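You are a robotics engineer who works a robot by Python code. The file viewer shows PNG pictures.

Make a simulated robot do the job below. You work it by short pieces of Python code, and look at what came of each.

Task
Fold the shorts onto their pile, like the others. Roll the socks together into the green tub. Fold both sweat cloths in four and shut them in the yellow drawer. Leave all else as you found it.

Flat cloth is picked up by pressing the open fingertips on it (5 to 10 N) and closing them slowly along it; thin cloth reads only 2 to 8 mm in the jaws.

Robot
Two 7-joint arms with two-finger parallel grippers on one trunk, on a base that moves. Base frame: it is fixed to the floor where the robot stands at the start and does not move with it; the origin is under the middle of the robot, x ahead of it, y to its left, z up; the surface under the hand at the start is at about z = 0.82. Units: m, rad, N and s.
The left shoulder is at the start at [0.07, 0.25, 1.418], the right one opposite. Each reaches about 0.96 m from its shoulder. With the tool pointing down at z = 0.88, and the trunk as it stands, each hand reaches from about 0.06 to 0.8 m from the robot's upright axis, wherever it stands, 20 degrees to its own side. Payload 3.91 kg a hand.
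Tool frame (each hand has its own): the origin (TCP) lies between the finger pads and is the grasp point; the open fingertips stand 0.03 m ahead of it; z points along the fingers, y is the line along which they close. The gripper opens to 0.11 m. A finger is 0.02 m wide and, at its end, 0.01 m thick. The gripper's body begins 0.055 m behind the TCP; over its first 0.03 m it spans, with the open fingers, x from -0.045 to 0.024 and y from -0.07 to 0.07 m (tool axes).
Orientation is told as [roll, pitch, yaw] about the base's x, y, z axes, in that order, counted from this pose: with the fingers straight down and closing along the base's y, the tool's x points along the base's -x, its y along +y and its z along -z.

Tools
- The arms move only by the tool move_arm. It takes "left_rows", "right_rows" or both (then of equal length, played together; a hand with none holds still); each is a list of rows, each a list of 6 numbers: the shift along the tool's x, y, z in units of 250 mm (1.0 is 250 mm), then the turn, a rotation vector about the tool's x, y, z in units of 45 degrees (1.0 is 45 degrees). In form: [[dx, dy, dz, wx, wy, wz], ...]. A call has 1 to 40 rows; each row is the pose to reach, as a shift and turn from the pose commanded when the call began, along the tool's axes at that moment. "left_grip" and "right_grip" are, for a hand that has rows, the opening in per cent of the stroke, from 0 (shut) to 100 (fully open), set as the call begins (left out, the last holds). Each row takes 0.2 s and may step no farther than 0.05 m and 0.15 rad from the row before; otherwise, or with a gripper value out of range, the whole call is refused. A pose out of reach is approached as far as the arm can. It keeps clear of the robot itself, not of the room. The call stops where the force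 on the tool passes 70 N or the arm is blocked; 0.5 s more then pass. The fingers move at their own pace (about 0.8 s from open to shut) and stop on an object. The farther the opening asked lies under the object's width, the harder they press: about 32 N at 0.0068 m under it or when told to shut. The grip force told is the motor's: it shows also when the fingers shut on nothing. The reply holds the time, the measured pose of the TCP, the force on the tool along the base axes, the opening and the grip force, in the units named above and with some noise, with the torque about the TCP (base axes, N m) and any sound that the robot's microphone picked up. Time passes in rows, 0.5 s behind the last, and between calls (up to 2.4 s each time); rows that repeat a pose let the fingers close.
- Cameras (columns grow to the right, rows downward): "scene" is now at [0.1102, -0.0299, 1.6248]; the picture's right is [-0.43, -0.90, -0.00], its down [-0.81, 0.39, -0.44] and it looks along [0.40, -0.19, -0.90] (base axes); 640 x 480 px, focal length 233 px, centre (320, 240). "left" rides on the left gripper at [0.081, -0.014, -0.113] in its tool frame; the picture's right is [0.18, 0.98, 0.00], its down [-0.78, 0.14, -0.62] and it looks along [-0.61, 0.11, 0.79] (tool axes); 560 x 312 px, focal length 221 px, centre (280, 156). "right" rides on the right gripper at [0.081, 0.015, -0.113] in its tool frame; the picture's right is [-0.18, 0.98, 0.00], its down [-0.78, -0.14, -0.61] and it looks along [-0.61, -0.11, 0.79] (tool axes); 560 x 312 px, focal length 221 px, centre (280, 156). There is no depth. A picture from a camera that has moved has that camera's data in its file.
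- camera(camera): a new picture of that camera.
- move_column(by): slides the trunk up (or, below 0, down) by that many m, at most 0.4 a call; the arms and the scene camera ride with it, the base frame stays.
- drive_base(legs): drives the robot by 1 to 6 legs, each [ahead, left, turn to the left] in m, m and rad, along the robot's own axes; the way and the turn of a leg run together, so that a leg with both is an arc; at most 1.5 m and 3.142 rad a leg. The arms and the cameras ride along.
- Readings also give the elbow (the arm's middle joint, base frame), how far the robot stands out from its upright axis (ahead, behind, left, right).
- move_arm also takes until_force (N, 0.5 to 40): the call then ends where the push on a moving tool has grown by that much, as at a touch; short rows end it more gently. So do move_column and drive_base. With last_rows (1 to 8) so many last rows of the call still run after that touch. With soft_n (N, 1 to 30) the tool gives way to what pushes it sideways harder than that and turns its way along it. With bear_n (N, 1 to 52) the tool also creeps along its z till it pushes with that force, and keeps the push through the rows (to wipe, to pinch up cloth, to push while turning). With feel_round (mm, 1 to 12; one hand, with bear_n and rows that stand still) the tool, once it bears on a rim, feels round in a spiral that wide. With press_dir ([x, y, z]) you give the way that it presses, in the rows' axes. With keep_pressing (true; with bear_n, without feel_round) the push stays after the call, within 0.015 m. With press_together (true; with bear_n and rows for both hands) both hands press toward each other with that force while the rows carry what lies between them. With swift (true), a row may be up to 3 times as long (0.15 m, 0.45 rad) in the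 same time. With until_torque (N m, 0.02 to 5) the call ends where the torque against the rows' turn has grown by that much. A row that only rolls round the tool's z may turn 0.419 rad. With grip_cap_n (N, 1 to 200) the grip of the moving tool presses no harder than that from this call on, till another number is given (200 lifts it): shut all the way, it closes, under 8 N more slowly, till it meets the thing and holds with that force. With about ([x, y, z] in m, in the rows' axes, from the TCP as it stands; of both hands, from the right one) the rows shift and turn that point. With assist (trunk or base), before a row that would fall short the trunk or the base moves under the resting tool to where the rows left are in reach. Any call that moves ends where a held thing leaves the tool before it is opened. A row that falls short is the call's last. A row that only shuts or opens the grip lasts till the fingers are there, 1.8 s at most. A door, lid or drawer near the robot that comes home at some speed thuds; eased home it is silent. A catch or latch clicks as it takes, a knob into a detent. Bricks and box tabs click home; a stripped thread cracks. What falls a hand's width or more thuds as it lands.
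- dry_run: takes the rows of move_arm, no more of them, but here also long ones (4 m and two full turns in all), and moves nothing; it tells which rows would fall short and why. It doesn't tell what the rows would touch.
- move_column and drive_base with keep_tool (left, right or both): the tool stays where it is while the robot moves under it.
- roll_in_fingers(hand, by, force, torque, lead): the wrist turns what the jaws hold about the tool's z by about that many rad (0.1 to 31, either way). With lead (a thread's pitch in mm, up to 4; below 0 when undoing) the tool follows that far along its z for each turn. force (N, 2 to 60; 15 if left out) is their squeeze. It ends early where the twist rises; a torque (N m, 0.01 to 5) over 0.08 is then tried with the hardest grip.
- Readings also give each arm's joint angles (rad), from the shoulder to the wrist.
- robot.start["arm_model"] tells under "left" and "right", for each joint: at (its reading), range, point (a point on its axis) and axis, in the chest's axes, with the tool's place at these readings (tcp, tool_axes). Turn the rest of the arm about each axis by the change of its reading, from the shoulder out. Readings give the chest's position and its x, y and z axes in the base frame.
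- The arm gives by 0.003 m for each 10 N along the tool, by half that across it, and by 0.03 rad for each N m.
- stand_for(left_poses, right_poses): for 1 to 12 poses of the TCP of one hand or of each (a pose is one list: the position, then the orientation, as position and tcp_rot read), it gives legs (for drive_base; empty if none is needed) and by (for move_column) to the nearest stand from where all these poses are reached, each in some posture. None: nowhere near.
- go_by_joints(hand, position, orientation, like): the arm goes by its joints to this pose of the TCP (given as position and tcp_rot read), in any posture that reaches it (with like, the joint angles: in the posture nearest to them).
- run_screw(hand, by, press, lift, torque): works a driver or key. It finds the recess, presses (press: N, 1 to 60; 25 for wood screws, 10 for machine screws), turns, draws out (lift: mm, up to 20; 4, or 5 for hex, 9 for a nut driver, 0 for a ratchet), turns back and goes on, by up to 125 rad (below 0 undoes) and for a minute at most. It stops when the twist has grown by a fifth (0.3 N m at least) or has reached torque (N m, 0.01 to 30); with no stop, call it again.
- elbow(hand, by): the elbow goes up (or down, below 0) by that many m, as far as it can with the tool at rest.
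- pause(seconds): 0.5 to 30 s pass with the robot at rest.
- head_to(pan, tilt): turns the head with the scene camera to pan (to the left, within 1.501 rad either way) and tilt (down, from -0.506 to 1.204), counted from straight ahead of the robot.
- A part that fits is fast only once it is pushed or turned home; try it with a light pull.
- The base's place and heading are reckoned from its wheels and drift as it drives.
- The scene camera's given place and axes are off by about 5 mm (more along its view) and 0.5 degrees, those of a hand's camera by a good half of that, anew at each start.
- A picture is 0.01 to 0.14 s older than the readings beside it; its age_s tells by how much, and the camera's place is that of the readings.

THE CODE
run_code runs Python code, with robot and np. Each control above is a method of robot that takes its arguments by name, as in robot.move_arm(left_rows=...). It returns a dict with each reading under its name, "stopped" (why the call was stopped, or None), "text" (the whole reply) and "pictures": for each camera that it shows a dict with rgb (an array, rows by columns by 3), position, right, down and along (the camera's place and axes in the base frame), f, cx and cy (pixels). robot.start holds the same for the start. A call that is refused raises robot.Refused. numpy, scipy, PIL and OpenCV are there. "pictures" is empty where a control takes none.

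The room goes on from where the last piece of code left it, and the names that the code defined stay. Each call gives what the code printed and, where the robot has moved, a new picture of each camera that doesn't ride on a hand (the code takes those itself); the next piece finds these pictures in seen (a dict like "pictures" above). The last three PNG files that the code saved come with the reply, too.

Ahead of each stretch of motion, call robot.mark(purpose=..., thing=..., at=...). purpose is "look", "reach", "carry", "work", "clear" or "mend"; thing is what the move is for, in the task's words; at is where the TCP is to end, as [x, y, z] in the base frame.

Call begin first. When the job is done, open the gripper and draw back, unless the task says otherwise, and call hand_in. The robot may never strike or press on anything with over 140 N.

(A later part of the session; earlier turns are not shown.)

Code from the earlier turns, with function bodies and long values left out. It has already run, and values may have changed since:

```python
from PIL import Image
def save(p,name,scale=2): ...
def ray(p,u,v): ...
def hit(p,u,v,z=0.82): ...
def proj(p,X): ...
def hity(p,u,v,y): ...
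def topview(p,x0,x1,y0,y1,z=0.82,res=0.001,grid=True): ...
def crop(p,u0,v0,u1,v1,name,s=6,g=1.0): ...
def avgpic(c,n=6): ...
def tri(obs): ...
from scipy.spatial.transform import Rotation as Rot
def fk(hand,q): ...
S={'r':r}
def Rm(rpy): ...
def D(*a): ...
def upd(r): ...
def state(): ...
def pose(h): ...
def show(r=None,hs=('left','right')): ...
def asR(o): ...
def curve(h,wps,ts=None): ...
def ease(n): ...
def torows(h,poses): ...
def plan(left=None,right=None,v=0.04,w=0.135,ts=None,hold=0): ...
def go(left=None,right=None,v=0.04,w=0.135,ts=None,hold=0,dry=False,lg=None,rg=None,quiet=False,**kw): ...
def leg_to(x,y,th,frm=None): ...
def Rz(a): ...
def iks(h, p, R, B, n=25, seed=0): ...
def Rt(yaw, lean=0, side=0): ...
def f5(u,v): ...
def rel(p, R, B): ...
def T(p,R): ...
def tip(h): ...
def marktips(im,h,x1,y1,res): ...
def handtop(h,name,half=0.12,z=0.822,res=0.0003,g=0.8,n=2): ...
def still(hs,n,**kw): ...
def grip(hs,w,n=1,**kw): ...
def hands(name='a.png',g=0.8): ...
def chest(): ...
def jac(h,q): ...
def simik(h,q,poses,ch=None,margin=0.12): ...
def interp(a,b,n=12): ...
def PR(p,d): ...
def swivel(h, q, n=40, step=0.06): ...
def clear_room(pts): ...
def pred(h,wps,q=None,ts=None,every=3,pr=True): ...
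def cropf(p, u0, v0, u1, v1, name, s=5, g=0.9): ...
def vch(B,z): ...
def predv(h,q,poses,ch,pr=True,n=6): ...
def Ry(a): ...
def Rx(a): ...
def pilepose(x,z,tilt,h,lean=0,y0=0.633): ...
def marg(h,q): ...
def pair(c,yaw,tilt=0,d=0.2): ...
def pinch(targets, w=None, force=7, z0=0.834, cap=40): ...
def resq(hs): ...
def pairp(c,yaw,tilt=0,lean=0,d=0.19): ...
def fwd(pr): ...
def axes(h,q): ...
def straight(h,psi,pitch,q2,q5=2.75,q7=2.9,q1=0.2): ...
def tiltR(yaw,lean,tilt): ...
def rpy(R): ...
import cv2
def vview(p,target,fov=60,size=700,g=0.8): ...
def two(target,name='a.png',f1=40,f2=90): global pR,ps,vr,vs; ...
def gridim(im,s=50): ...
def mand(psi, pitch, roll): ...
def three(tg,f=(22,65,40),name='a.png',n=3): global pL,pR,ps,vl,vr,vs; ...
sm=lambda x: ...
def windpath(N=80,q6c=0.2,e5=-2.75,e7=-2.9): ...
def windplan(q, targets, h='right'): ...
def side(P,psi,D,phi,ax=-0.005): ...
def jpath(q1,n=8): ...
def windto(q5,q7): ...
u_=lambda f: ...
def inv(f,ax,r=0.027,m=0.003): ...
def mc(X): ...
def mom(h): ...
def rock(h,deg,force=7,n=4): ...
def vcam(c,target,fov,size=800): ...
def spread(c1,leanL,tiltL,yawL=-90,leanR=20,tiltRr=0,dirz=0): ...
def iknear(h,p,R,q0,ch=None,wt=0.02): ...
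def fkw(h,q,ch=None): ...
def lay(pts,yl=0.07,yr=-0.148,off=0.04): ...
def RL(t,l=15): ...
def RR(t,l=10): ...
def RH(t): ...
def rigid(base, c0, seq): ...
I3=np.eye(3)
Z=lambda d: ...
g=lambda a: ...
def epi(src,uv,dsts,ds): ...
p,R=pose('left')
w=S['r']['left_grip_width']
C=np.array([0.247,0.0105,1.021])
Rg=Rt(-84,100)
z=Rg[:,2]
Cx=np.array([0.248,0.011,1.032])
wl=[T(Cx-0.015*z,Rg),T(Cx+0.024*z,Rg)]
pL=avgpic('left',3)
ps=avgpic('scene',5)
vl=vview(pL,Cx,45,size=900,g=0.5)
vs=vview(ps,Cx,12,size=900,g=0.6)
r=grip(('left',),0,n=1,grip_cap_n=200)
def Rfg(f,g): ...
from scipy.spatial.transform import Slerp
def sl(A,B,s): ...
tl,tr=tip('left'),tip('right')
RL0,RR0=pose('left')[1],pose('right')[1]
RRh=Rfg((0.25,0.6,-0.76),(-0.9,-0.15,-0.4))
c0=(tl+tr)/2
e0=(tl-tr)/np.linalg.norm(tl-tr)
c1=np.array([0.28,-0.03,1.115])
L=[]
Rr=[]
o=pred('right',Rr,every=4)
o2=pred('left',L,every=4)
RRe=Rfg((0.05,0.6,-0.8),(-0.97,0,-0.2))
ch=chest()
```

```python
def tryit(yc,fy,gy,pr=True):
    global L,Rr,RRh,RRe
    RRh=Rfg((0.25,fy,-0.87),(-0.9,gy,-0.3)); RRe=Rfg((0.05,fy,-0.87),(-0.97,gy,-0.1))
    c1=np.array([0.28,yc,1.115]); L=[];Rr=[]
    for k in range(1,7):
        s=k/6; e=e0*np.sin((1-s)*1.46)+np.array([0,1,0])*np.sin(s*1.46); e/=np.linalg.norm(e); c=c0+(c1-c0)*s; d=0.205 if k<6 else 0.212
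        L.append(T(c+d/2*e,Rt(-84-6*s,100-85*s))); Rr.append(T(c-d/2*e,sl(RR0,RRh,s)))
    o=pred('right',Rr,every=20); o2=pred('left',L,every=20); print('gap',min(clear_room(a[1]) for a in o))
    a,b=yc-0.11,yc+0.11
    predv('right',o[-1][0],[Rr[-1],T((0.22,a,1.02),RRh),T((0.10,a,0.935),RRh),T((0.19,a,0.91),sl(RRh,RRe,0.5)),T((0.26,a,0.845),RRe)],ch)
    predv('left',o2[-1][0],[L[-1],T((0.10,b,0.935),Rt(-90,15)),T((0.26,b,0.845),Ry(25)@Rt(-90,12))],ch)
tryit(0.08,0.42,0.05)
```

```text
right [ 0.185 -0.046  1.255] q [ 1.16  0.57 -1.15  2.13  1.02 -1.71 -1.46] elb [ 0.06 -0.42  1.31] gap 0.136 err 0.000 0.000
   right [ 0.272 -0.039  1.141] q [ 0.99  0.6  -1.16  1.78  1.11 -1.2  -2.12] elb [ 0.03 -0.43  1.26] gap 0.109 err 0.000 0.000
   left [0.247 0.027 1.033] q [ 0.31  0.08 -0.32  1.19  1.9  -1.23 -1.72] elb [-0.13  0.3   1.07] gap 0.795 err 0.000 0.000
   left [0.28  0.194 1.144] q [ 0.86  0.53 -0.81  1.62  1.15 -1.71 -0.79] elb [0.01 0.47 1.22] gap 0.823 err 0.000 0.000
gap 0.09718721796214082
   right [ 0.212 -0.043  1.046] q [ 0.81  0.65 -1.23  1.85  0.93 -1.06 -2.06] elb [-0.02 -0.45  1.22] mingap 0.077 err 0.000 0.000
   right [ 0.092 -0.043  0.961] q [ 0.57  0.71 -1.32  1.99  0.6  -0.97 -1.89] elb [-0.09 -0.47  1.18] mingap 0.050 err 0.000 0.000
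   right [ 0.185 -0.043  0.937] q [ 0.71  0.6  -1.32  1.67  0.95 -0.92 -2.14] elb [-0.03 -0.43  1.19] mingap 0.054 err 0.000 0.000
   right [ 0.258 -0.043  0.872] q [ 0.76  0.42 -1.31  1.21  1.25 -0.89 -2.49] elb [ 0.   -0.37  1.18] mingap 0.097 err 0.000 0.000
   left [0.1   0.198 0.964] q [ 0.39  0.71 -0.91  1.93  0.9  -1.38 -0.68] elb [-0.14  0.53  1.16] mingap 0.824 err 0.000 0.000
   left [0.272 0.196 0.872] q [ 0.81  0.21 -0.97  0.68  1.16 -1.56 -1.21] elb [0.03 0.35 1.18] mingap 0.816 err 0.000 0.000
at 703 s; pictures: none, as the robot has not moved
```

```python
import io,contextlib
with contextlib.redirect_stdout(io.StringIO()): tryit(0.09,0.42,0.05)
robot.mark(purpose='work',thing='teal sweat cloth, spread between both hands',at=list(L[-1][0]))
r=go(left=L,right=Rr,v=0.025,w=0.11); print(tip('left'),tip('right'))
pL=avgpic('left',6); pL=avgpic('left',2); ps=avgpic('scene',6); pR=avgpic('right',2)
vs=vview(ps,np.array([0.28,0.09,1.01]),26,size=900,g=0.6); Image.fromarray(gridim(vs['rgb'])).save('a.png')
Image.fromarray(np.hstack([cv2.resize((255*(p['rgb']/255.)**0.7).astype(np.uint8),None,fx=1.6,fy=1.6,interpolation=cv2.INTER_CUBIC) for p in (pL,pR)])).save('b.png')
```

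```text
t 707.1 stopped None base [-0.3393, 0.0261, 0.007] chest z 1.4445 out [0.681, 0.29, 0.533, 0.534]
  left [0.2821, 0.2022, 1.1447] [  0.2 -14.5 -90.1] F [0.7, -0.3, -0.7] w 0.0017 gf 32.1 elb [0.0006, 0.4761, 1.2283] q [0.864, 0.548, -0.805, 1.628, 1.154, -1.71, -0.794]
  right [0.2713, -0.0283, 1.1398] [-25.4  15.4 178.1] F [0.7, 0.6, 0.6] w 0.0017 gf 31.7 elb [0.0288, -0.4262, 1.2637] q [0.995, 0.579, -1.169, 1.784, 1.084, -1.206, -2.082]
  ["left joints allow a turn about the tool's z of: [2.269, -4.014]", "right joints allow a turn about the tool's z of: [5.411, -1.047]", 'stops so far: 5']
[0.2822 0.1947 1.1157] [ 0.2789 -0.0157  1.1137]
at 709 s; pictures: scene, a.png, b.png
```

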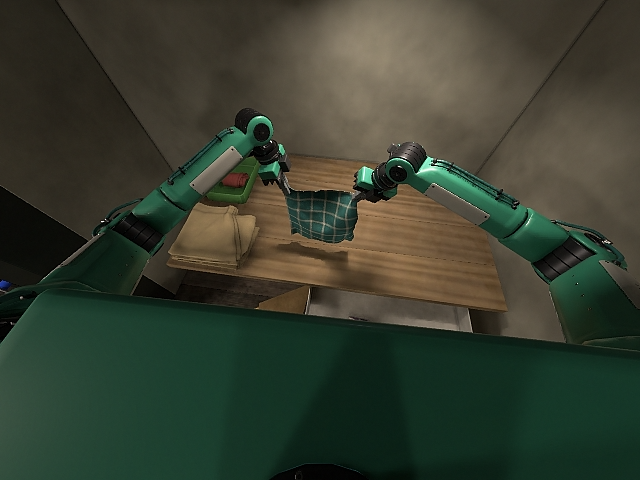

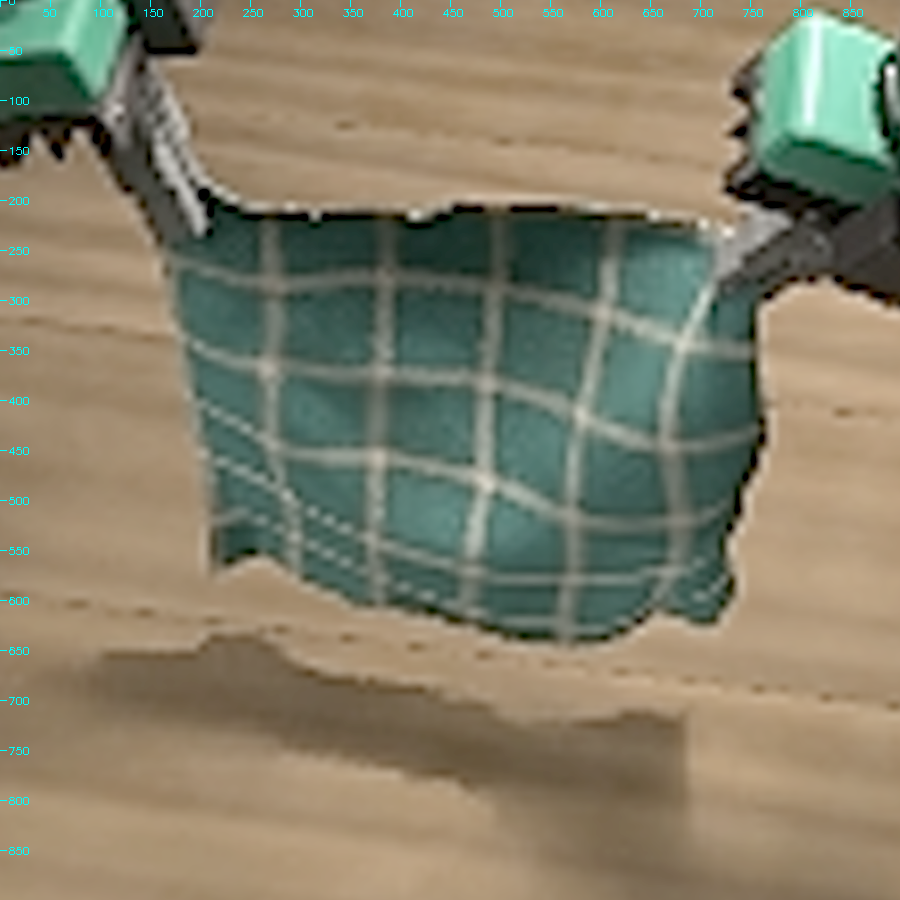

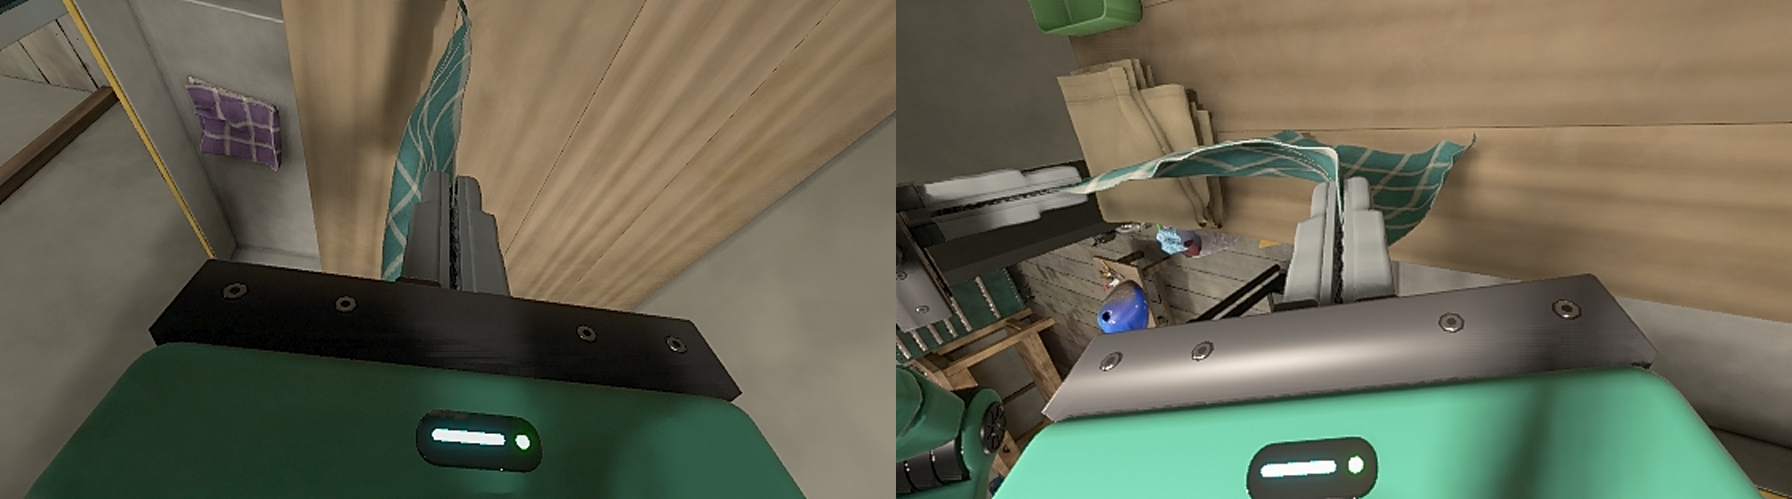

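```python
yl,yr=0.201,-0.021
pts=[(0.28,1.078),(0.235,1.033),(0.172,0.987),(0.107,0.938)]
L=[T((x,yl,z),Rt(-90,15)) for x,z in pts]; Rr=[T((x,yr,z),RRh) for x,z in pts]
o=pred('right',Rr,every=4); g=min(clear_room(a[1]) for a in o)
if g>0.045:
    robot.mark(purpose='work',thing='teal sweat cloth, first fold',at=list(L[-1][0]))
    r=go(left=L,right=Rr,v=0.02)
    ps=avgpic('scene',6); pR=avgpic('right',2); pL=avgpic('left',2)
    vs=vview(ps,np.array([0.2,0.09,0.85]),26,size=900,g=0.6); Image.fromarray(gridim(vs['rgb'])).save('a.png')
    ims=[topview(p,0.05,0.35,-0.07,0.25,z=0.822,res=0.0005) for p in (ps,pL,pR)]
    Image.fromarray(np.hstack([np.array(i) for i in ims])).save('b.png')
```

```text
right [ 0.272 -0.032  1.122] q [ 0.97  0.59 -1.18  1.76  1.07 -1.17 -2.11] elb [ 0.03 -0.42  1.26] gap 0.114 err 0.000 0.000
   right [ 0.186 -0.034  1.028] q [ 0.77  0.65 -1.26  1.89  0.85 -1.05 -2.  ] elb [-0.03 -0.45  1.21] gap 0.074 err 0.000 0.000
   right [ 0.099 -0.034  0.964] q [ 0.59  0.68 -1.33  1.98  0.6  -0.98 -1.88] elb [-0.08 -0.46  1.18] gap 0.058 err 0.000 0.000
t 712.7 stopped None base [-0.3393, 0.0261, 0.007] chest z 1.4438 out [0.511, 0.29, 0.592, 0.564]
  left [0.1048, 0.2089, 0.9672] [  0.2 -15.4 -90.1] F [-0.3, -4.0, 0.3] w 0.0017 gf 31.7 elb [-0.1436, 0.5346, 1.161] q [0.389, 0.737, -0.897, 1.929, 0.923, -1.367, -0.707]
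  right [0.0998, -0.0349, 0.9659] [-25.6  15.4 178.7] F [-1.1, 3.4, 0.2] w 0.0017 gf 31.9 elb [-0.0788, -0.4601, 1.1809] q [0.597, 0.688, -1.33, 1.981, 0.613, -0.976, -1.887]
  ["left joints allow a turn about the tool's z of: [2.443, -4.538]", "right joints allow a turn about the tool's z of: [4.014, -2.443]", 'stops so far: 5']
at 713 s; pictures: scene, a.png, b.png
```

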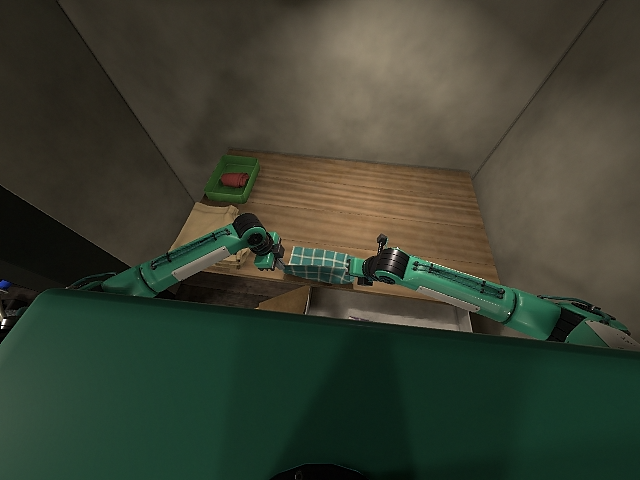

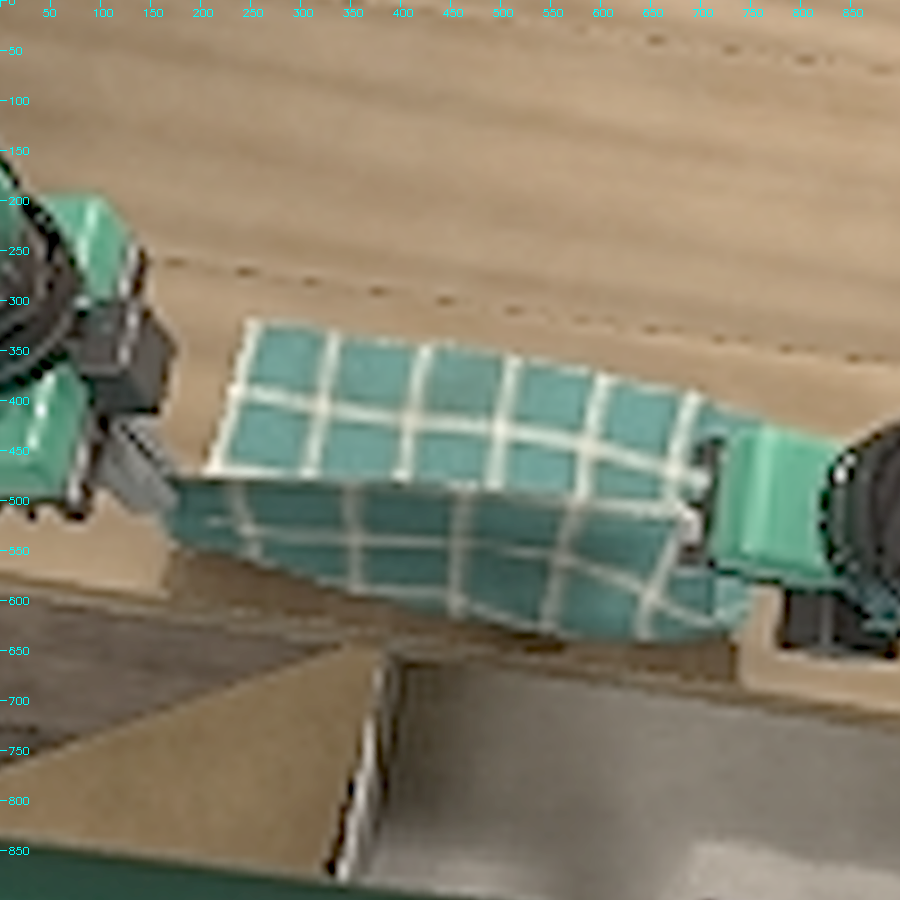

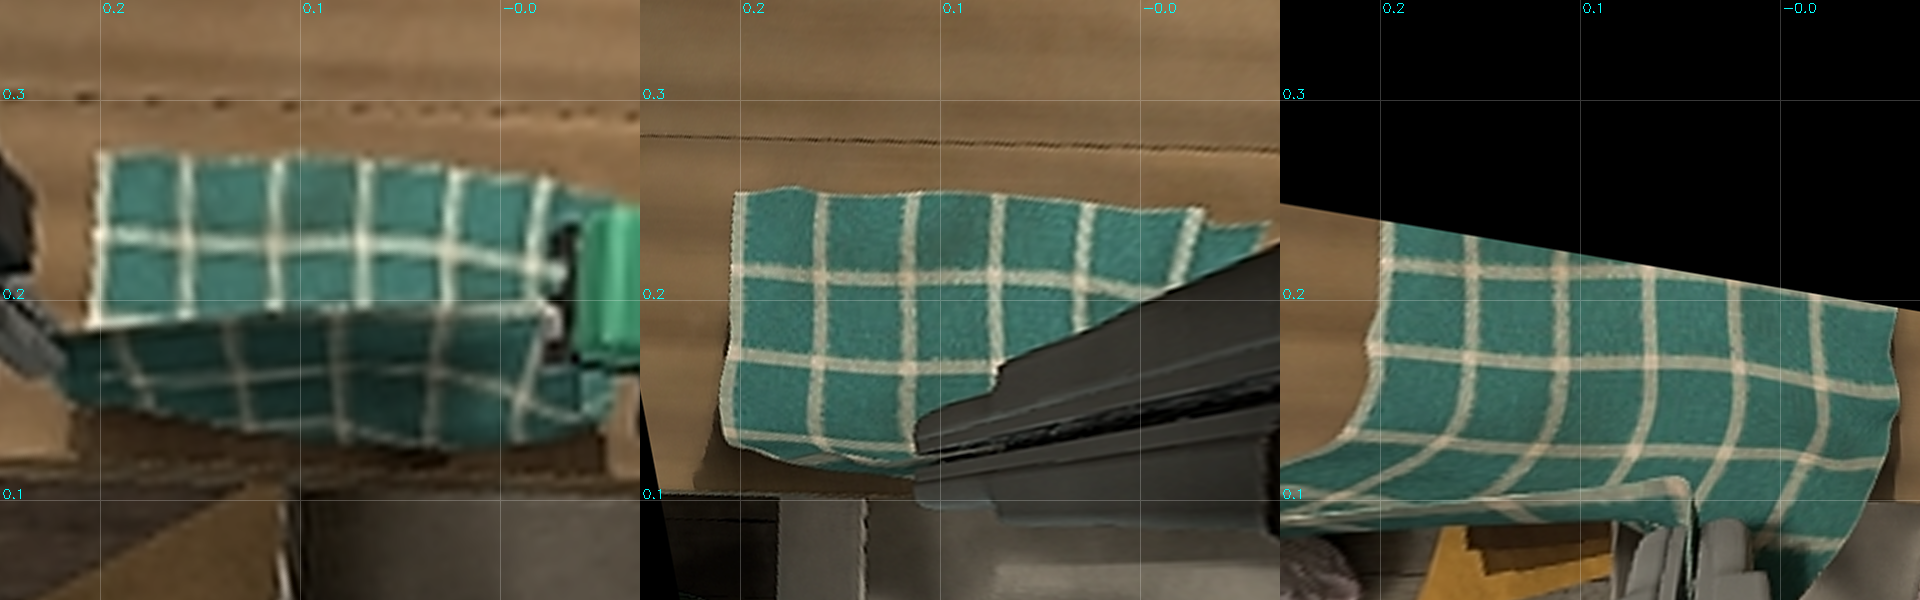

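```python
Q=Z(-3.5)
RLf=lambda t,l: Q@Ry(t)@Rt(-90,l)
L=[T((0.142,0.197,0.925),RLf(5,15)),T((0.186,0.195,0.904),RLf(14,14)),T((0.217,0.193,0.874),RLf(22,13)),T((0.231,0.192,0.846),RLf(28,12))]
Rr=[T((0.134,-0.022,0.927),sl(RRh,RRe,0.25)),T((0.176,-0.024,0.906),sl(RRh,RRe,0.5)),T((0.207,-0.026,0.876),sl(RRh,RRe,0.75)),T((0.221,-0.027,0.848),RRe)]
o=pred('right',Rr,every=9); o2=pred('left',L,every=9); g=min(clear_room(a[1]) for a in o)
if g>0.045 and max(a[2] for a in o+o2)<0.003:
    robot.mark(purpose='work',thing='teal sweat cloth, first fold',at=list(L[-1][0]))
    r=go(left=L,right=Rr,v=0.018,w=0.09)
    ps=avgpic('scene',6); pR=avgpic('right',3); pL=avgpic('left',3)
    vs=vview(ps,np.array([0.2,0.08,0.83]),24,size=900,g=0.6); Image.fromarray(gridim(vs['rgb'])).save('a.png')
    Image.fromarray(np.hstack([cv2.resize((255*(p['rgb']/255.)**0.7).astype(np.uint8),None,fx=1.7,fy=1.7,interpolation=cv2.INTER_CUBIC) for p in (pL,pR)])).save('b.png')
```

```text
right [ 0.115 -0.035  0.959] q [ 0.62  0.68 -1.33  1.92  0.69 -0.96 -1.93] elb [-0.07 -0.45  1.18] gap 0.061 err 0.000 0.000
   right [ 0.219 -0.04   0.875] q [ 0.74  0.48 -1.35  1.35  1.18 -0.87 -2.37] elb [-0.01 -0.39  1.18] gap 0.134 err 0.000 0.000
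   left [0.123 0.207 0.962] q [ 0.44  0.69 -0.91  1.84  0.97 -1.4  -0.76] elb [-0.12  0.52  1.16] gap 0.836 err 0.000 0.000
   left [0.245 0.197 0.872] q [ 0.78  0.24 -1.    0.77  1.18 -1.62 -1.21] elb [0.02 0.36 1.17] gap 0.811 err 0.000 0.000
t 715.8 stopped None base [-0.3393, 0.0261, 0.007] chest z 1.4429 out [0.738, 0.29, 0.415, 0.5]
  left [0.2481, 0.1966, 0.8711] [-28.5 -10.2 -87.5] F [0.4, -0.9, 1.0] w 0.0016 gf 32.1 elb [0.0122, 0.3618, 1.1731] q [0.777, 0.243, -0.993, 0.775, 1.166, -1.623, -1.203]
  right [0.2197, -0.0397, 0.8763] [-25.6   3.  178.5] F [0.2, 0.5, 0.7] w 0.0017 gf 32.1 elb [-0.0176, -0.3899, 1.1774] q [0.73, 0.483, -1.335, 1.37, 1.152, -0.876, -2.344]
  ["left joints allow a turn about the tool's z of: [1.745, -4.363]", "right joints allow a turn about the tool's z of: [5.934, -0.698]", 'stops so far: 5']
at 716 s; pictures: scene, a.png, b.png
```

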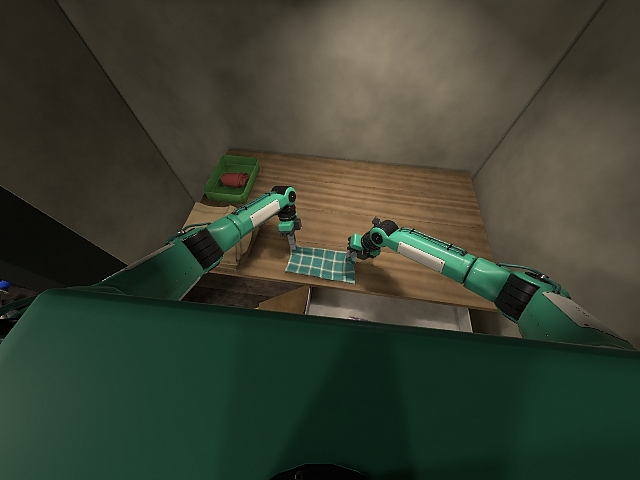

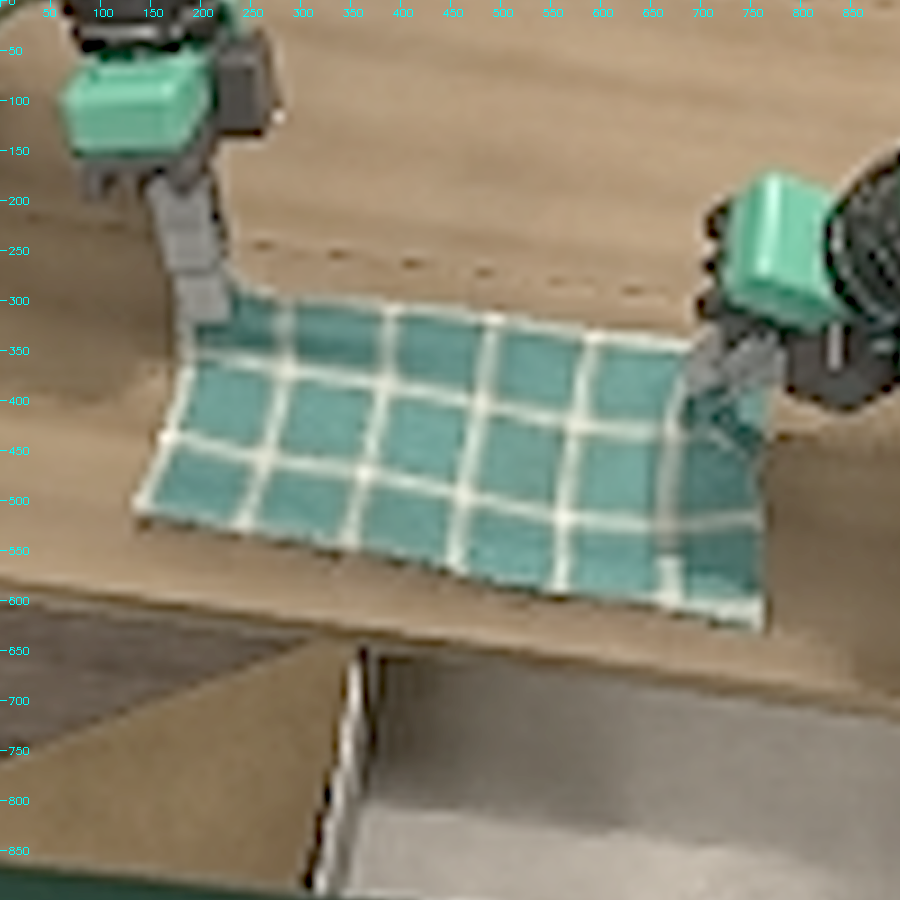

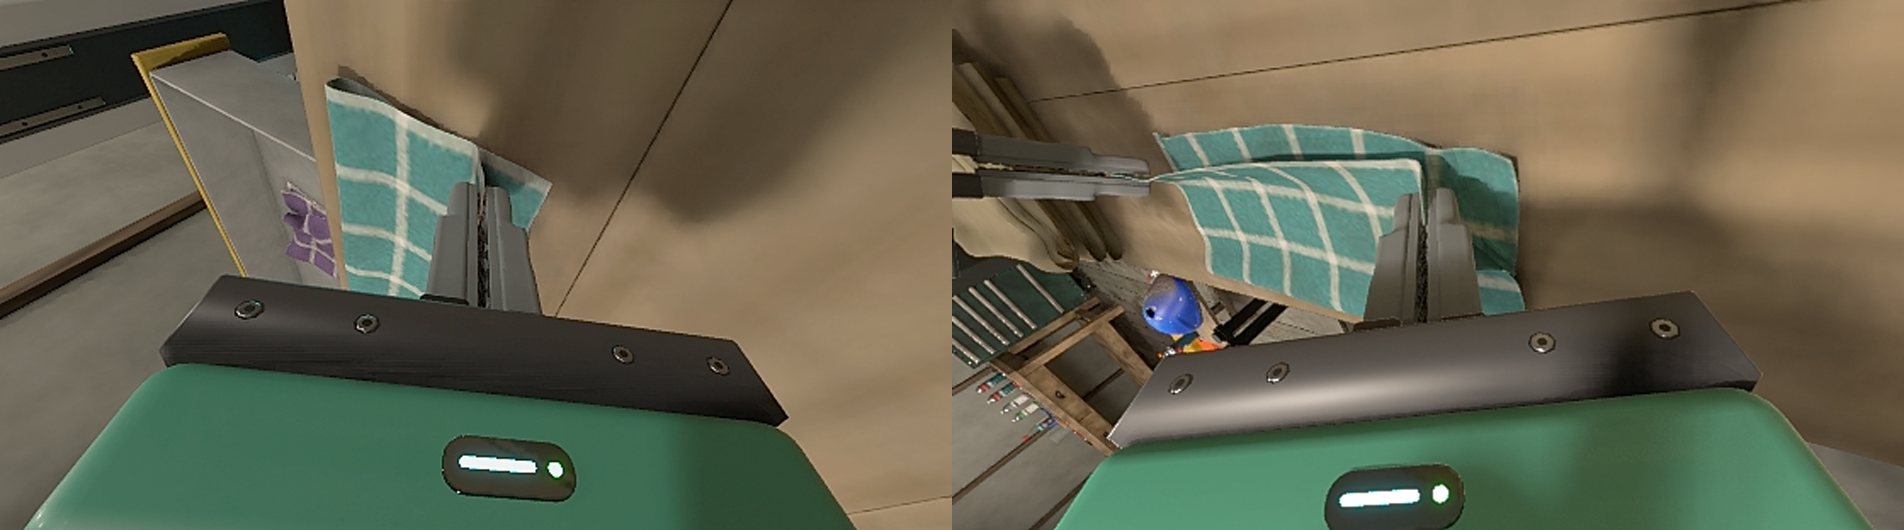

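```python
vr=vview(pR,np.array([0.23,0.0,0.83]),60,size=1000,g=0.6); vl=vview(pL,np.array([0.22,0.19,0.83]),50,size=1000,g=0.6)
Image.fromarray(np.hstack([gridim(vl['rgb'][200:800]),gridim(vr['rgb'][200:800])])).save('a.png')
ims=[topview(pR,0.1,0.3,-0.08,0.23,z=zz,res=0.0005) for zz in (0.822,0.843)]+[topview(ps,0.1,0.3,-0.08,0.23,z=0.843,res=0.0005)]
Image.fromarray(np.hstack([np.array(i) for i in ims])).save('b.png'); print(tip('left'),tip('right'))
```

```text
[0.234  0.1913 0.8451] [ 0.2215 -0.0268  0.8493]
at 716 s; pictures: a.png, b.png
```

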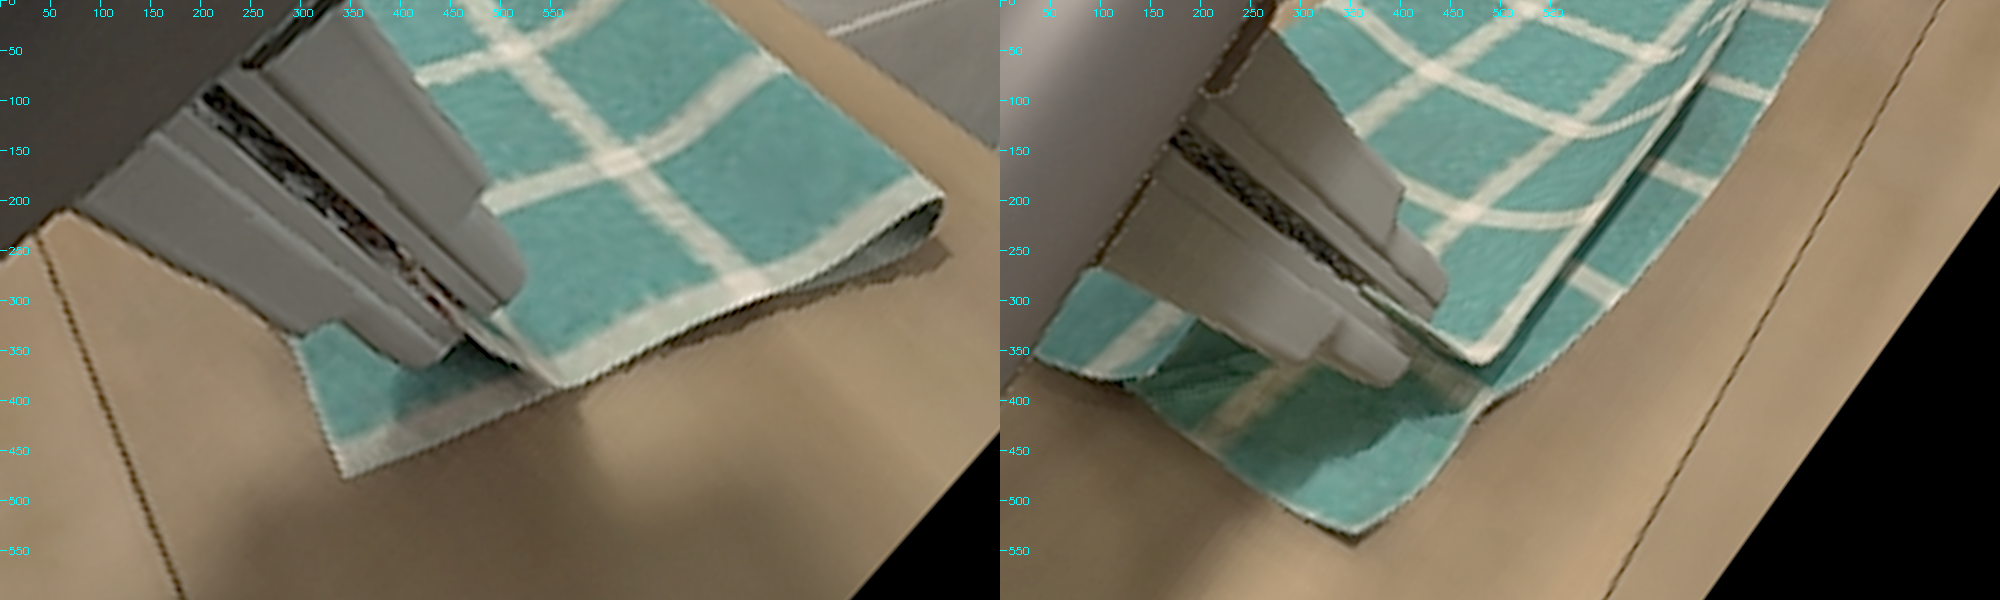

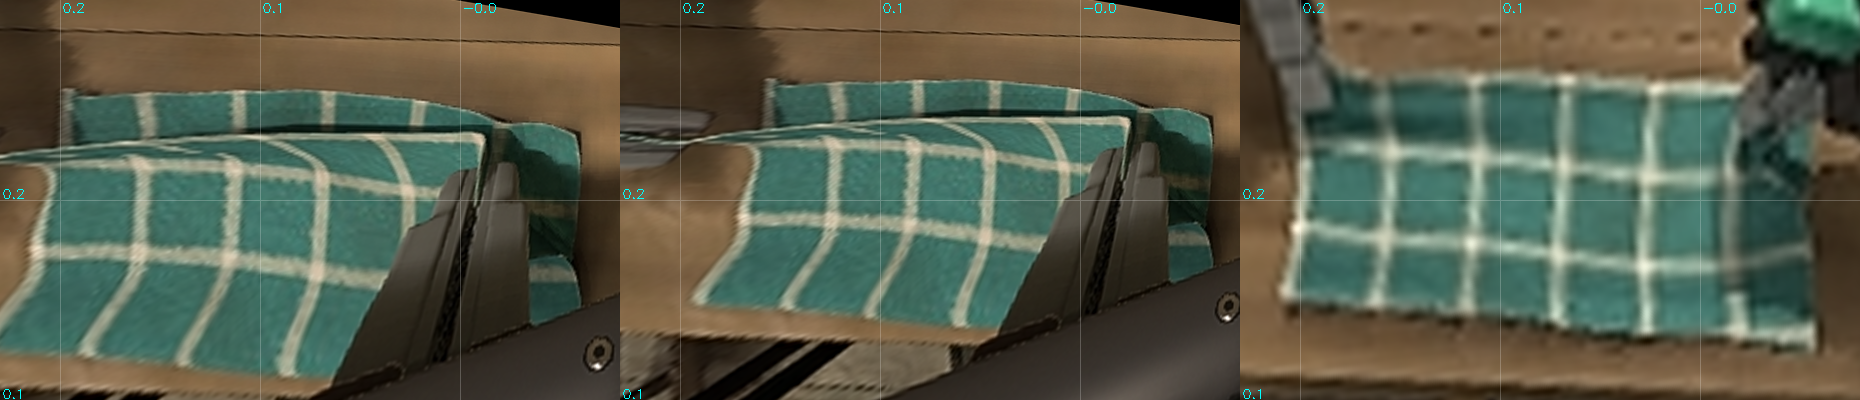

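```python
tl,tr=tip('left'),tip('right'); Rl,Rr_=pose('left')[1],pose('right')[1]
robot.mark(purpose='clear',thing='teal sweat cloth',at=[0.26,0.2,0.93])
r=go(left=[T(tl+[0,0,-0.003],Rl)],right=[T(tr+[0,-0.002,-0.005],Rr_)],lg=0.024,rg=0.028,hold=2,quiet=True)
L=[T(tl+[0.022,0.003,0.008],Rl),T(tl+[0.04,0.012,0.04],RLf(18,12)),T((0.24,0.22,0.93),Rt(-75,15))]
Rr=[T(tr+[0.0,-0.025,0.004],Rr_),T(tr+[0.005,-0.04,0.04],Rr_),T((0.235,-0.03,0.93),Rt(178,0)@np.eye(3))]
o=pred('right',Rr,every=9); o2=pred('left',L,every=9); g=min(clear_room(a[1]) for a in o)
if g>0.045: r=go(left=L,right=Rr,v=0.025)
ps=avgpic('scene',6); pR=avgpic('right',3); pL=avgpic('left',3)
Image.fromarray(np.hstack([cv2.resize((255*(p['rgb']/255.)**0.7).astype(np.uint8),None,fx=1.7,fy=1.7,interpolation=cv2.INTER_CUBIC) for p in (pL,pR)])).save('a.png')
ims=[topview(p,0.08,0.3,-0.09,0.23,z=0.824,res=0.0005) for p in (ps,pL,pR)]
Image.fromarray(np.hstack([np.array(i) for i in ims])).save('b.png')
```

```text
right [ 0.22  -0.06   0.877] q [ 0.72  0.53 -1.33  1.38  1.18 -0.87 -2.38] elb [-0.02 -0.4   1.18] gap 0.118 err 0.000 0.000
   right [ 0.235 -0.03   0.96 ] q [ 0.96  0.37 -1.45  1.44  1.02 -1.39 -2.02] elb [ 0.05 -0.34  1.23] gap 0.197 err 0.000 0.000
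   left [0.267 0.199 0.877] q [ 0.83  0.19 -0.99  0.66  1.16 -1.62 -1.25] elb [0.03 0.34 1.18] gap 0.812 err 0.000 0.000
   left [0.238 0.228 0.959] q [ 0.57  0.6  -0.87  1.56  0.96 -1.34 -0.66] elb [-0.07  0.49  1.16] gap 0.855 err 0.000 0.000
t 719.4 stopped None base [-0.3393, 0.0261, 0.007] chest z 1.4429 out [0.679, 0.29, 0.554, 0.449]
  left [0.2375, 0.2309, 0.9599] [ -0.2 -15.1 -75.4] F [1.2, -0.5, 1.4] w 0.0236 gf 0.0 elb [-0.0813, 0.4935, 1.1649] q [0.572, 0.607, -0.869, 1.566, 0.974, -1.34, -0.674]
  right [0.2351, -0.0288, 0.9581] [  0.2  -0.4 177.7] F [-0.2, 0.5, -0.3] w 0.0279 gf 0.0 elb [0.0457, -0.3425, 1.2256] q [0.955, 0.363, -1.443, 1.433, 1.014, -1.4, -2.012]
  ["left joints allow a turn about the tool's z of: [2.443, -4.363]", "right joints allow a turn about the tool's z of: [5.411, -1.047]", 'stops so far: 5']
at 719 s; pictures: scene, a.png, b.png
```

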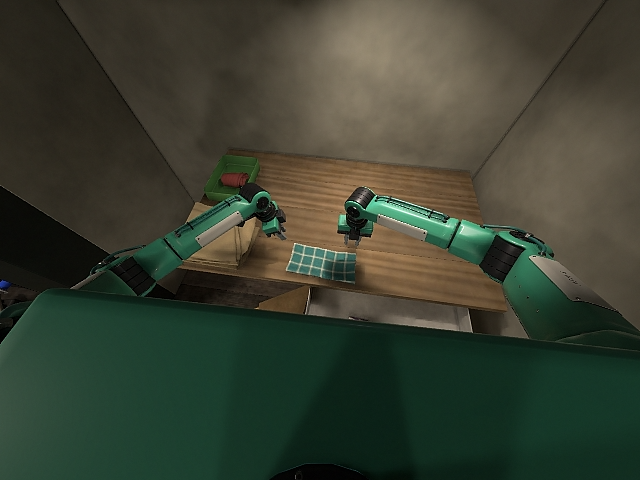

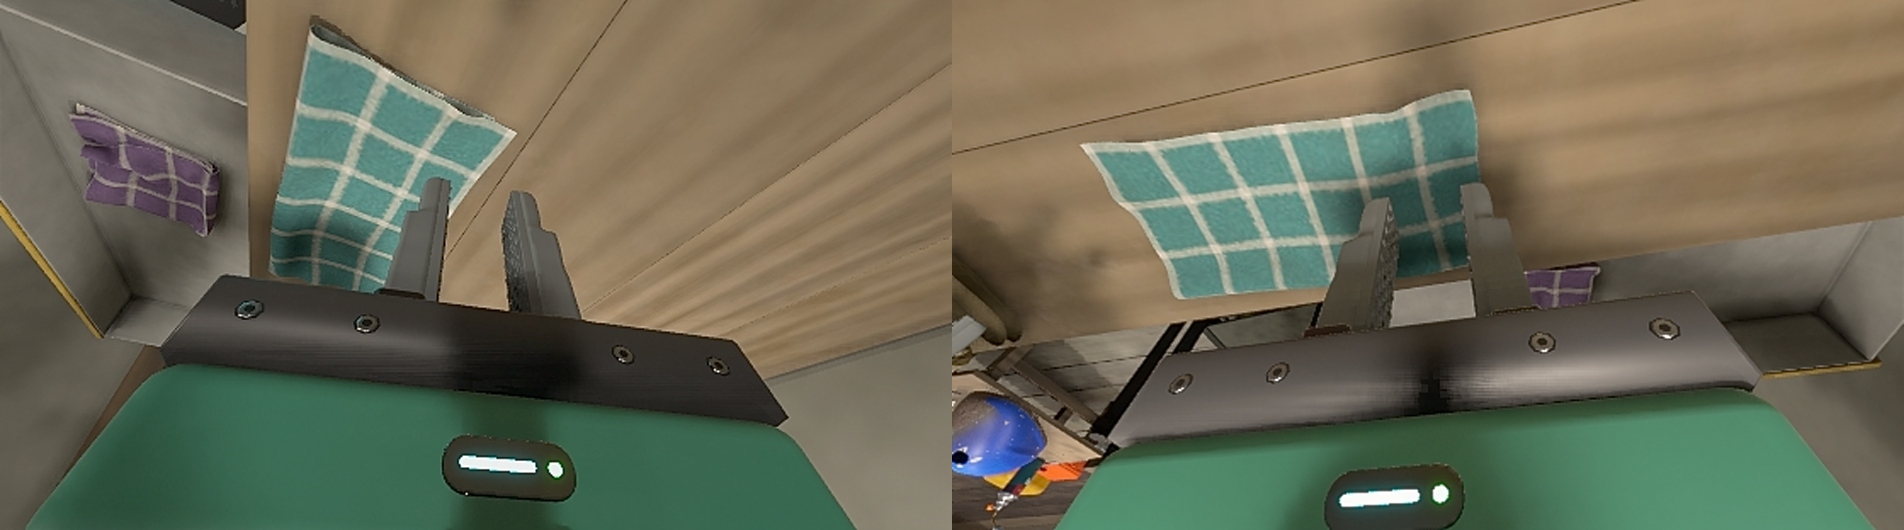

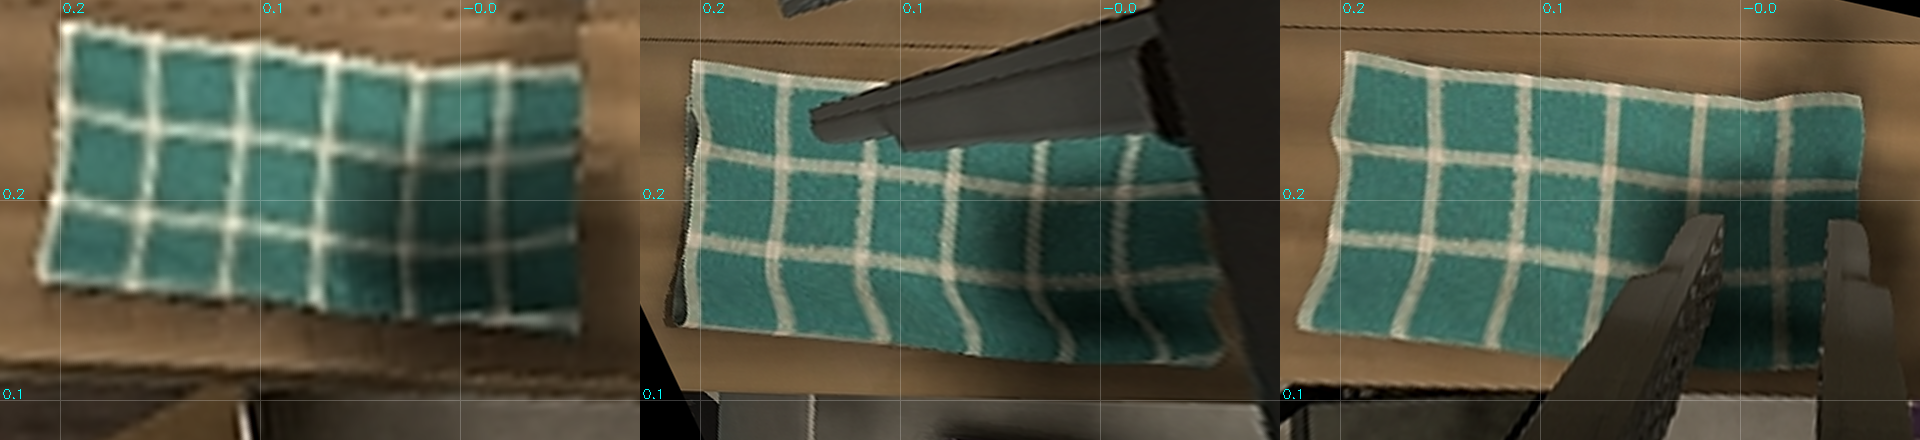

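```python
Q=Z(-4); RLn=Q@Rt(0,23); RRf=Q@Rt(180,0)
L=[T((0.17,0.17,0.91),Q@Rt(-40,20)),T((0.143,0.10,0.872),RLn),T((0.148,0.074,0.838),RLn)]; Rr=[T((0.24,0.03,0.90),RRf),T((0.238,0.064,0.866),RRf),T((0.236,0.068,0.836),RRf)]
o=pred('right',Rr,every=20); o2=pred('left',L,every=20); r=go(left=L,right=Rr,dry=True)
bs={'left':(np.array([0.15,0.074,0.825]),RLn),'right':(np.array([0.236,0.068,0.821]),RRf)}; cb=np.array([0.193,0.071,0.823])
for th,cz in ((-22,1.443),(-30,1.40)):
    print('heading',th,cz)
    B1=(-0.44,0.03,np.radians(th)); yc=-0.265
    # centre before the drive, such that it ends at (-0.218,yc)
    rel_=Z(-th)@(np.array([-0.218,yc,0])-[B1[0],B1[1],0]); cpre=np.array([-0.3393,0.0261,0.91+1.443-cz])+rel_; print(cpre)
    La,Ra=rigid(bs,cb,[(cb,I3),(cb+[0,0,0.15],I3),((0.10,0.0,0.97),Z(-30)),((cpre[0]+0.04,cpre[1]+0.05,0.96),Z(-75-th)@Ry(0)),(cpre,Z(-th)@Ry(10)@Z(-87.5))])
    a=predv('right',o[-1][0],Ra,chest()); b=predv('left',o2[-1][0],La,chest(),pr=False); print(b[-1][0].round(2))
    Lb,Rb=rigid(bs,cb,[((x,yc,z),Ry(t)@Z(-87.5)) for x,z,t in [(-0.218,0.91,10),(-0.218,0.862,10),(-0.145,0.815,15),(-0.06,0.765,12),(-0.005,0.724,-2)]])
    predv('right',a[-1][0],Rb,vch(B1,cz)); predv('left',b[-1][0],Lb,vch(B1,cz))
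```

```text
right [ 0.237 -0.014  0.953] q [ 0.95  0.33 -1.44  1.39  1.01 -1.39 -2.01] elb [ 0.06 -0.33  1.22] gap 0.214 err 0.000 0.000
   right [0.236 0.068 0.866] q [ 0.87  0.06 -1.49  1.02  0.94 -1.24 -2.03] elb [ 0.05 -0.22  1.19] gap 0.308 err 0.000 0.000
   left [0.226 0.225 0.958] q [ 0.54  0.61 -0.86  1.61  0.94 -1.33 -0.58] elb [-0.08  0.5   1.16] gap 0.854 err 0.000 0.000
   left [0.136 0.075 0.866] q [ 0.14  0.19 -0.82  1.64 -0.04 -1.29  0.77] elb [-0.2   0.34  1.05] gap 0.660 err 0.000 0.000
12 rows: every row is in reach
heading -22 1.443
[-0.023  -0.1643  0.91  ]
   right [0.236 0.068 1.001] q [ 1.01  0.17 -1.42  1.35  1.02 -1.49 -1.9 ] elb [ 0.08 -0.26  1.23] mingap 0.280 err 0.000 0.000
   right [ 0.136 -0.024  0.998] q [ 0.84  0.45 -1.37  1.8   0.91 -1.57 -1.26] elb [ 0.02 -0.38  1.2 ] mingap 0.154 err 0.000 0.000
   right [ 0.041 -0.15   0.988] q [ 0.63  0.82 -1.31  2.13  0.81 -1.51 -0.88] elb [-0.08 -0.5   1.22] mingap 0.018 err 0.000 0.000
   right [-0.003 -0.203  0.938] q [ 0.53  0.89 -1.32  2.06  0.86 -1.48 -0.76] elb [-0.12 -0.52  1.22] mingap -0.003 err 0.000 0.000
[ 0.24  0.13 -1.2   1.8   0.43 -1.36  0.05]
   right [-0.214 -0.308  0.89 ] q [ 0.5   0.83 -1.34  1.92  0.82 -1.41 -0.81] elb [-0.44 -0.54  1.2 ] mingap 0.005 err 0.000 0.000
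   right [-0.139 -0.308  0.842] q [ 0.58  0.62 -1.34  1.58  0.92 -1.44 -0.96] elb [-0.38 -0.5   1.17] mingap 0.021 err 0.000 0.000
   right [-0.055 -0.308  0.793] q [ 0.64  0.42 -1.33  1.21  0.91 -1.32 -1.1 ] elb [-0.32 -0.45  1.15] mingap 0.065 err 0.000 0.000
   right [-0.007 -0.308  0.752] q [ 0.61  0.36 -1.32  1.07  0.79 -1.03 -1.12] elb [-0.31 -0.42  1.13] mingap 0.112 err 0.000 0.000
   left [-0.211 -0.21   0.891] q [ 0.23  0.14 -1.2   1.68  0.44 -1.23  0.  ] elb [-0.18  0.23  1.06] mingap 0.444 err 0.000 0.000
   left [-0.136 -0.21   0.843] q [ 0.32  0.15 -1.11  1.45  0.69 -1.11 -0.2 ] elb [-0.14  0.23  1.07] mingap 0.444 err 0.000 0.000
   left [-0.052 -0.21   0.794] q [ 0.41  0.11 -1.08  1.17  0.79 -0.99 -0.41] elb [-0.12  0.2   1.08] mingap 0.444 err 0.000 0.000
   left [-0.005 -0.21   0.754] q [ 0.43  0.08 -1.12  1.01  0.58 -0.8  -0.4 ] elb [-0.12  0.18  1.08] mingap 0.444 err 0.000 0.000
heading -30 1.4
[ 0.0005 -0.1184  0.953 ]
   right [0.236 0.068 1.001] q [ 1.01  0.17 -1.42  1.35  1.02 -1.49 -1.9 ] elb [ 0.08 -0.26  1.23] mingap 0.280 err 0.000 0.000
   right [ 0.136 -0.024  0.998] q [ 0.84  0.45 -1.37  1.8   0.91 -1.57 -1.26] elb [ 0.02 -0.38  1.2 ] mingap 0.154 err 0.000 0.000
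   right [ 0.069 -0.101  0.988] q [ 0.7   0.68 -1.34  2.04  0.83 -1.55 -0.99] elb [-0.05 -0.45  1.2 ] mingap 0.063 err 0.000 0.000
   right [ 0.025 -0.154  0.981] q [ 0.64  0.77 -1.31  2.08  0.92 -1.64 -0.82] elb [-0.08 -0.48  1.21] mingap 0.032 err 0.000 0.000
[ 0.22  0.2  -1.11  1.97  0.42 -1.46  0.16]
   right [-0.214 -0.308  0.89 ] q [ 0.61  0.72 -1.35  1.95  0.86 -1.56 -0.87] elb [-0.47 -0.53  1.15] mingap 0.019 err 0.000 0.000
   right [-0.139 -0.308  0.842] q [ 0.67  0.51 -1.36  1.59  0.93 -1.56 -1.  ] elb [-0.4  -0.49  1.12] mingap 0.034 err 0.000 0.000
   right [-0.055 -0.308  0.793] q [ 0.71  0.31 -1.35  1.23  0.91 -1.43 -1.14] elb [-0.34 -0.44  1.11] mingap 0.075 err 0.000 0.000
   right [-0.007 -0.308  0.752] q [ 0.68  0.26 -1.35  1.09  0.79 -1.13 -1.17] elb [-0.33 -0.42  1.1 ] mingap 0.120 err 0.000 0.000
   left [-0.211 -0.21   0.891] q [ 0.2   0.22 -1.11  1.86  0.41 -1.33  0.11] elb [-0.14  0.23  1.02] mingap 0.444 err 0.000 0.000
   left [-0.136 -0.21   0.843] q [ 0.27  0.27 -1.02  1.66  0.66 -1.19 -0.07] elb [-0.11  0.23  1.03] mingap 0.444 err 0.000 0.000
   left [-0.052 -0.21   0.794] q [ 0.35  0.27 -0.99  1.43  0.75 -1.07 -0.26] elb [-0.09  0.22  1.04] mingap 0.444 err 0.000 0.000
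   left [-0.005 -0.21   0.754] q [ 0.37  0.25 -1.02  1.3   0.52 -0.92 -0.25] elb [-0.08  0.21  1.04] mingap 0.444 err 0.000 0.000
at 719 s; pictures: scene
```

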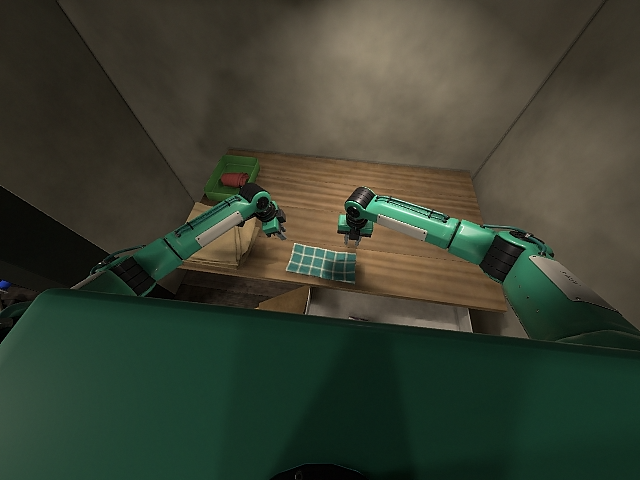

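```python
robot.mark(purpose='reach',thing='teal sweat cloth, middle line for the second fold',at=[0.236,0.068,0.852])
r=go(left=L,right=Rr,v=0.03,lg=0.05,rg=0.05)
if not r['stopped']:
    r=still(('left','right'),7,bear_n=7); show(r,['left','right'])
    for h in ('left','right'): print(h,tip(h).round(4),mom(h))
pR=avgpic('right',2); pL=avgpic('left',2)
Image.fromarray(np.hstack([cv2.resize((255*(p['rgb']/255.)**0.7).astype(np.uint8),None,fx=1.7,fy=1.7,interpolation=cv2.INTER_CUBIC) for p in (pL,pR)])).save('a.png')
```

```text
t 722.3 stopped None base [-0.3393, 0.0261, 0.007] chest z 1.4431 out [0.681, 0.29, 0.386, 0.331]
  left [0.1397, 0.0728, 0.865] [  0.1 -23.   -3.5] F [0.0, -1.1, 0.0] w 0.0494 gf 0.1 elb [-0.2023, 0.336, 1.0545] q [0.14, 0.183, -0.805, 1.63, -0.051, -1.297, 0.766]
  right [0.2369, 0.0672, 0.8672] [  0.    0.  176.5] F [0.1, -0.1, 0.1] w 0.0499 gf 0.1 elb [0.0407, -0.2254, 1.1891] q [0.871, 0.063, -1.482, 1.016, 0.935, -1.248, -2.04]
  ["left joints allow a turn about the tool's z of: [5.236, -1.396]", "right joints allow a turn about the tool's z of: [4.712, -1.047]", 'stops so far: 5']
t 724.2 stopped None base [-0.3393, 0.0261, 0.007] chest z 1.4441 out [0.681, 0.29, 0.385, 0.322]
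  left [0.1443, 0.073, 0.853] [  0.  -22.9  -3.6] F [-0.5, -0.6, 1.5] w 0.0495 gf 0.0 elb [-0.1995, 0.3362, 1.0543] q [0.148, 0.175, -0.803, 1.58, -0.047, -1.258, 0.763]
  right [0.2378, 0.0683, 0.8523] [ -0.1   0.2 176.4] F [0.7, 1.1, 6.5] w 0.0499 gf 0.0 elb [0.0355, -0.2152, 1.1825] q [0.855, 0.04, -1.485, 0.958, 0.929, -1.213, -2.065]
  ["left joints allow a turn about the tool's z of: [2.967, -1.396]", "right joints allow a turn about the tool's z of: [4.712, -1.047]", 'stops so far: 5']
left [0.156  0.0723 0.8254] (array([-0.021,  0.035, -0.01 ]), array([-0.5, -0.6,  1.5]), 'offset along tool y: 0.013')
right [0.2379 0.0683 0.8223] (array([-0.102,  0.025,  0.02 ]), array([0.7, 1.1, 6.5]), 'offset along tool y: 0.016')
at 724 s; pictures: scene, a.png
```

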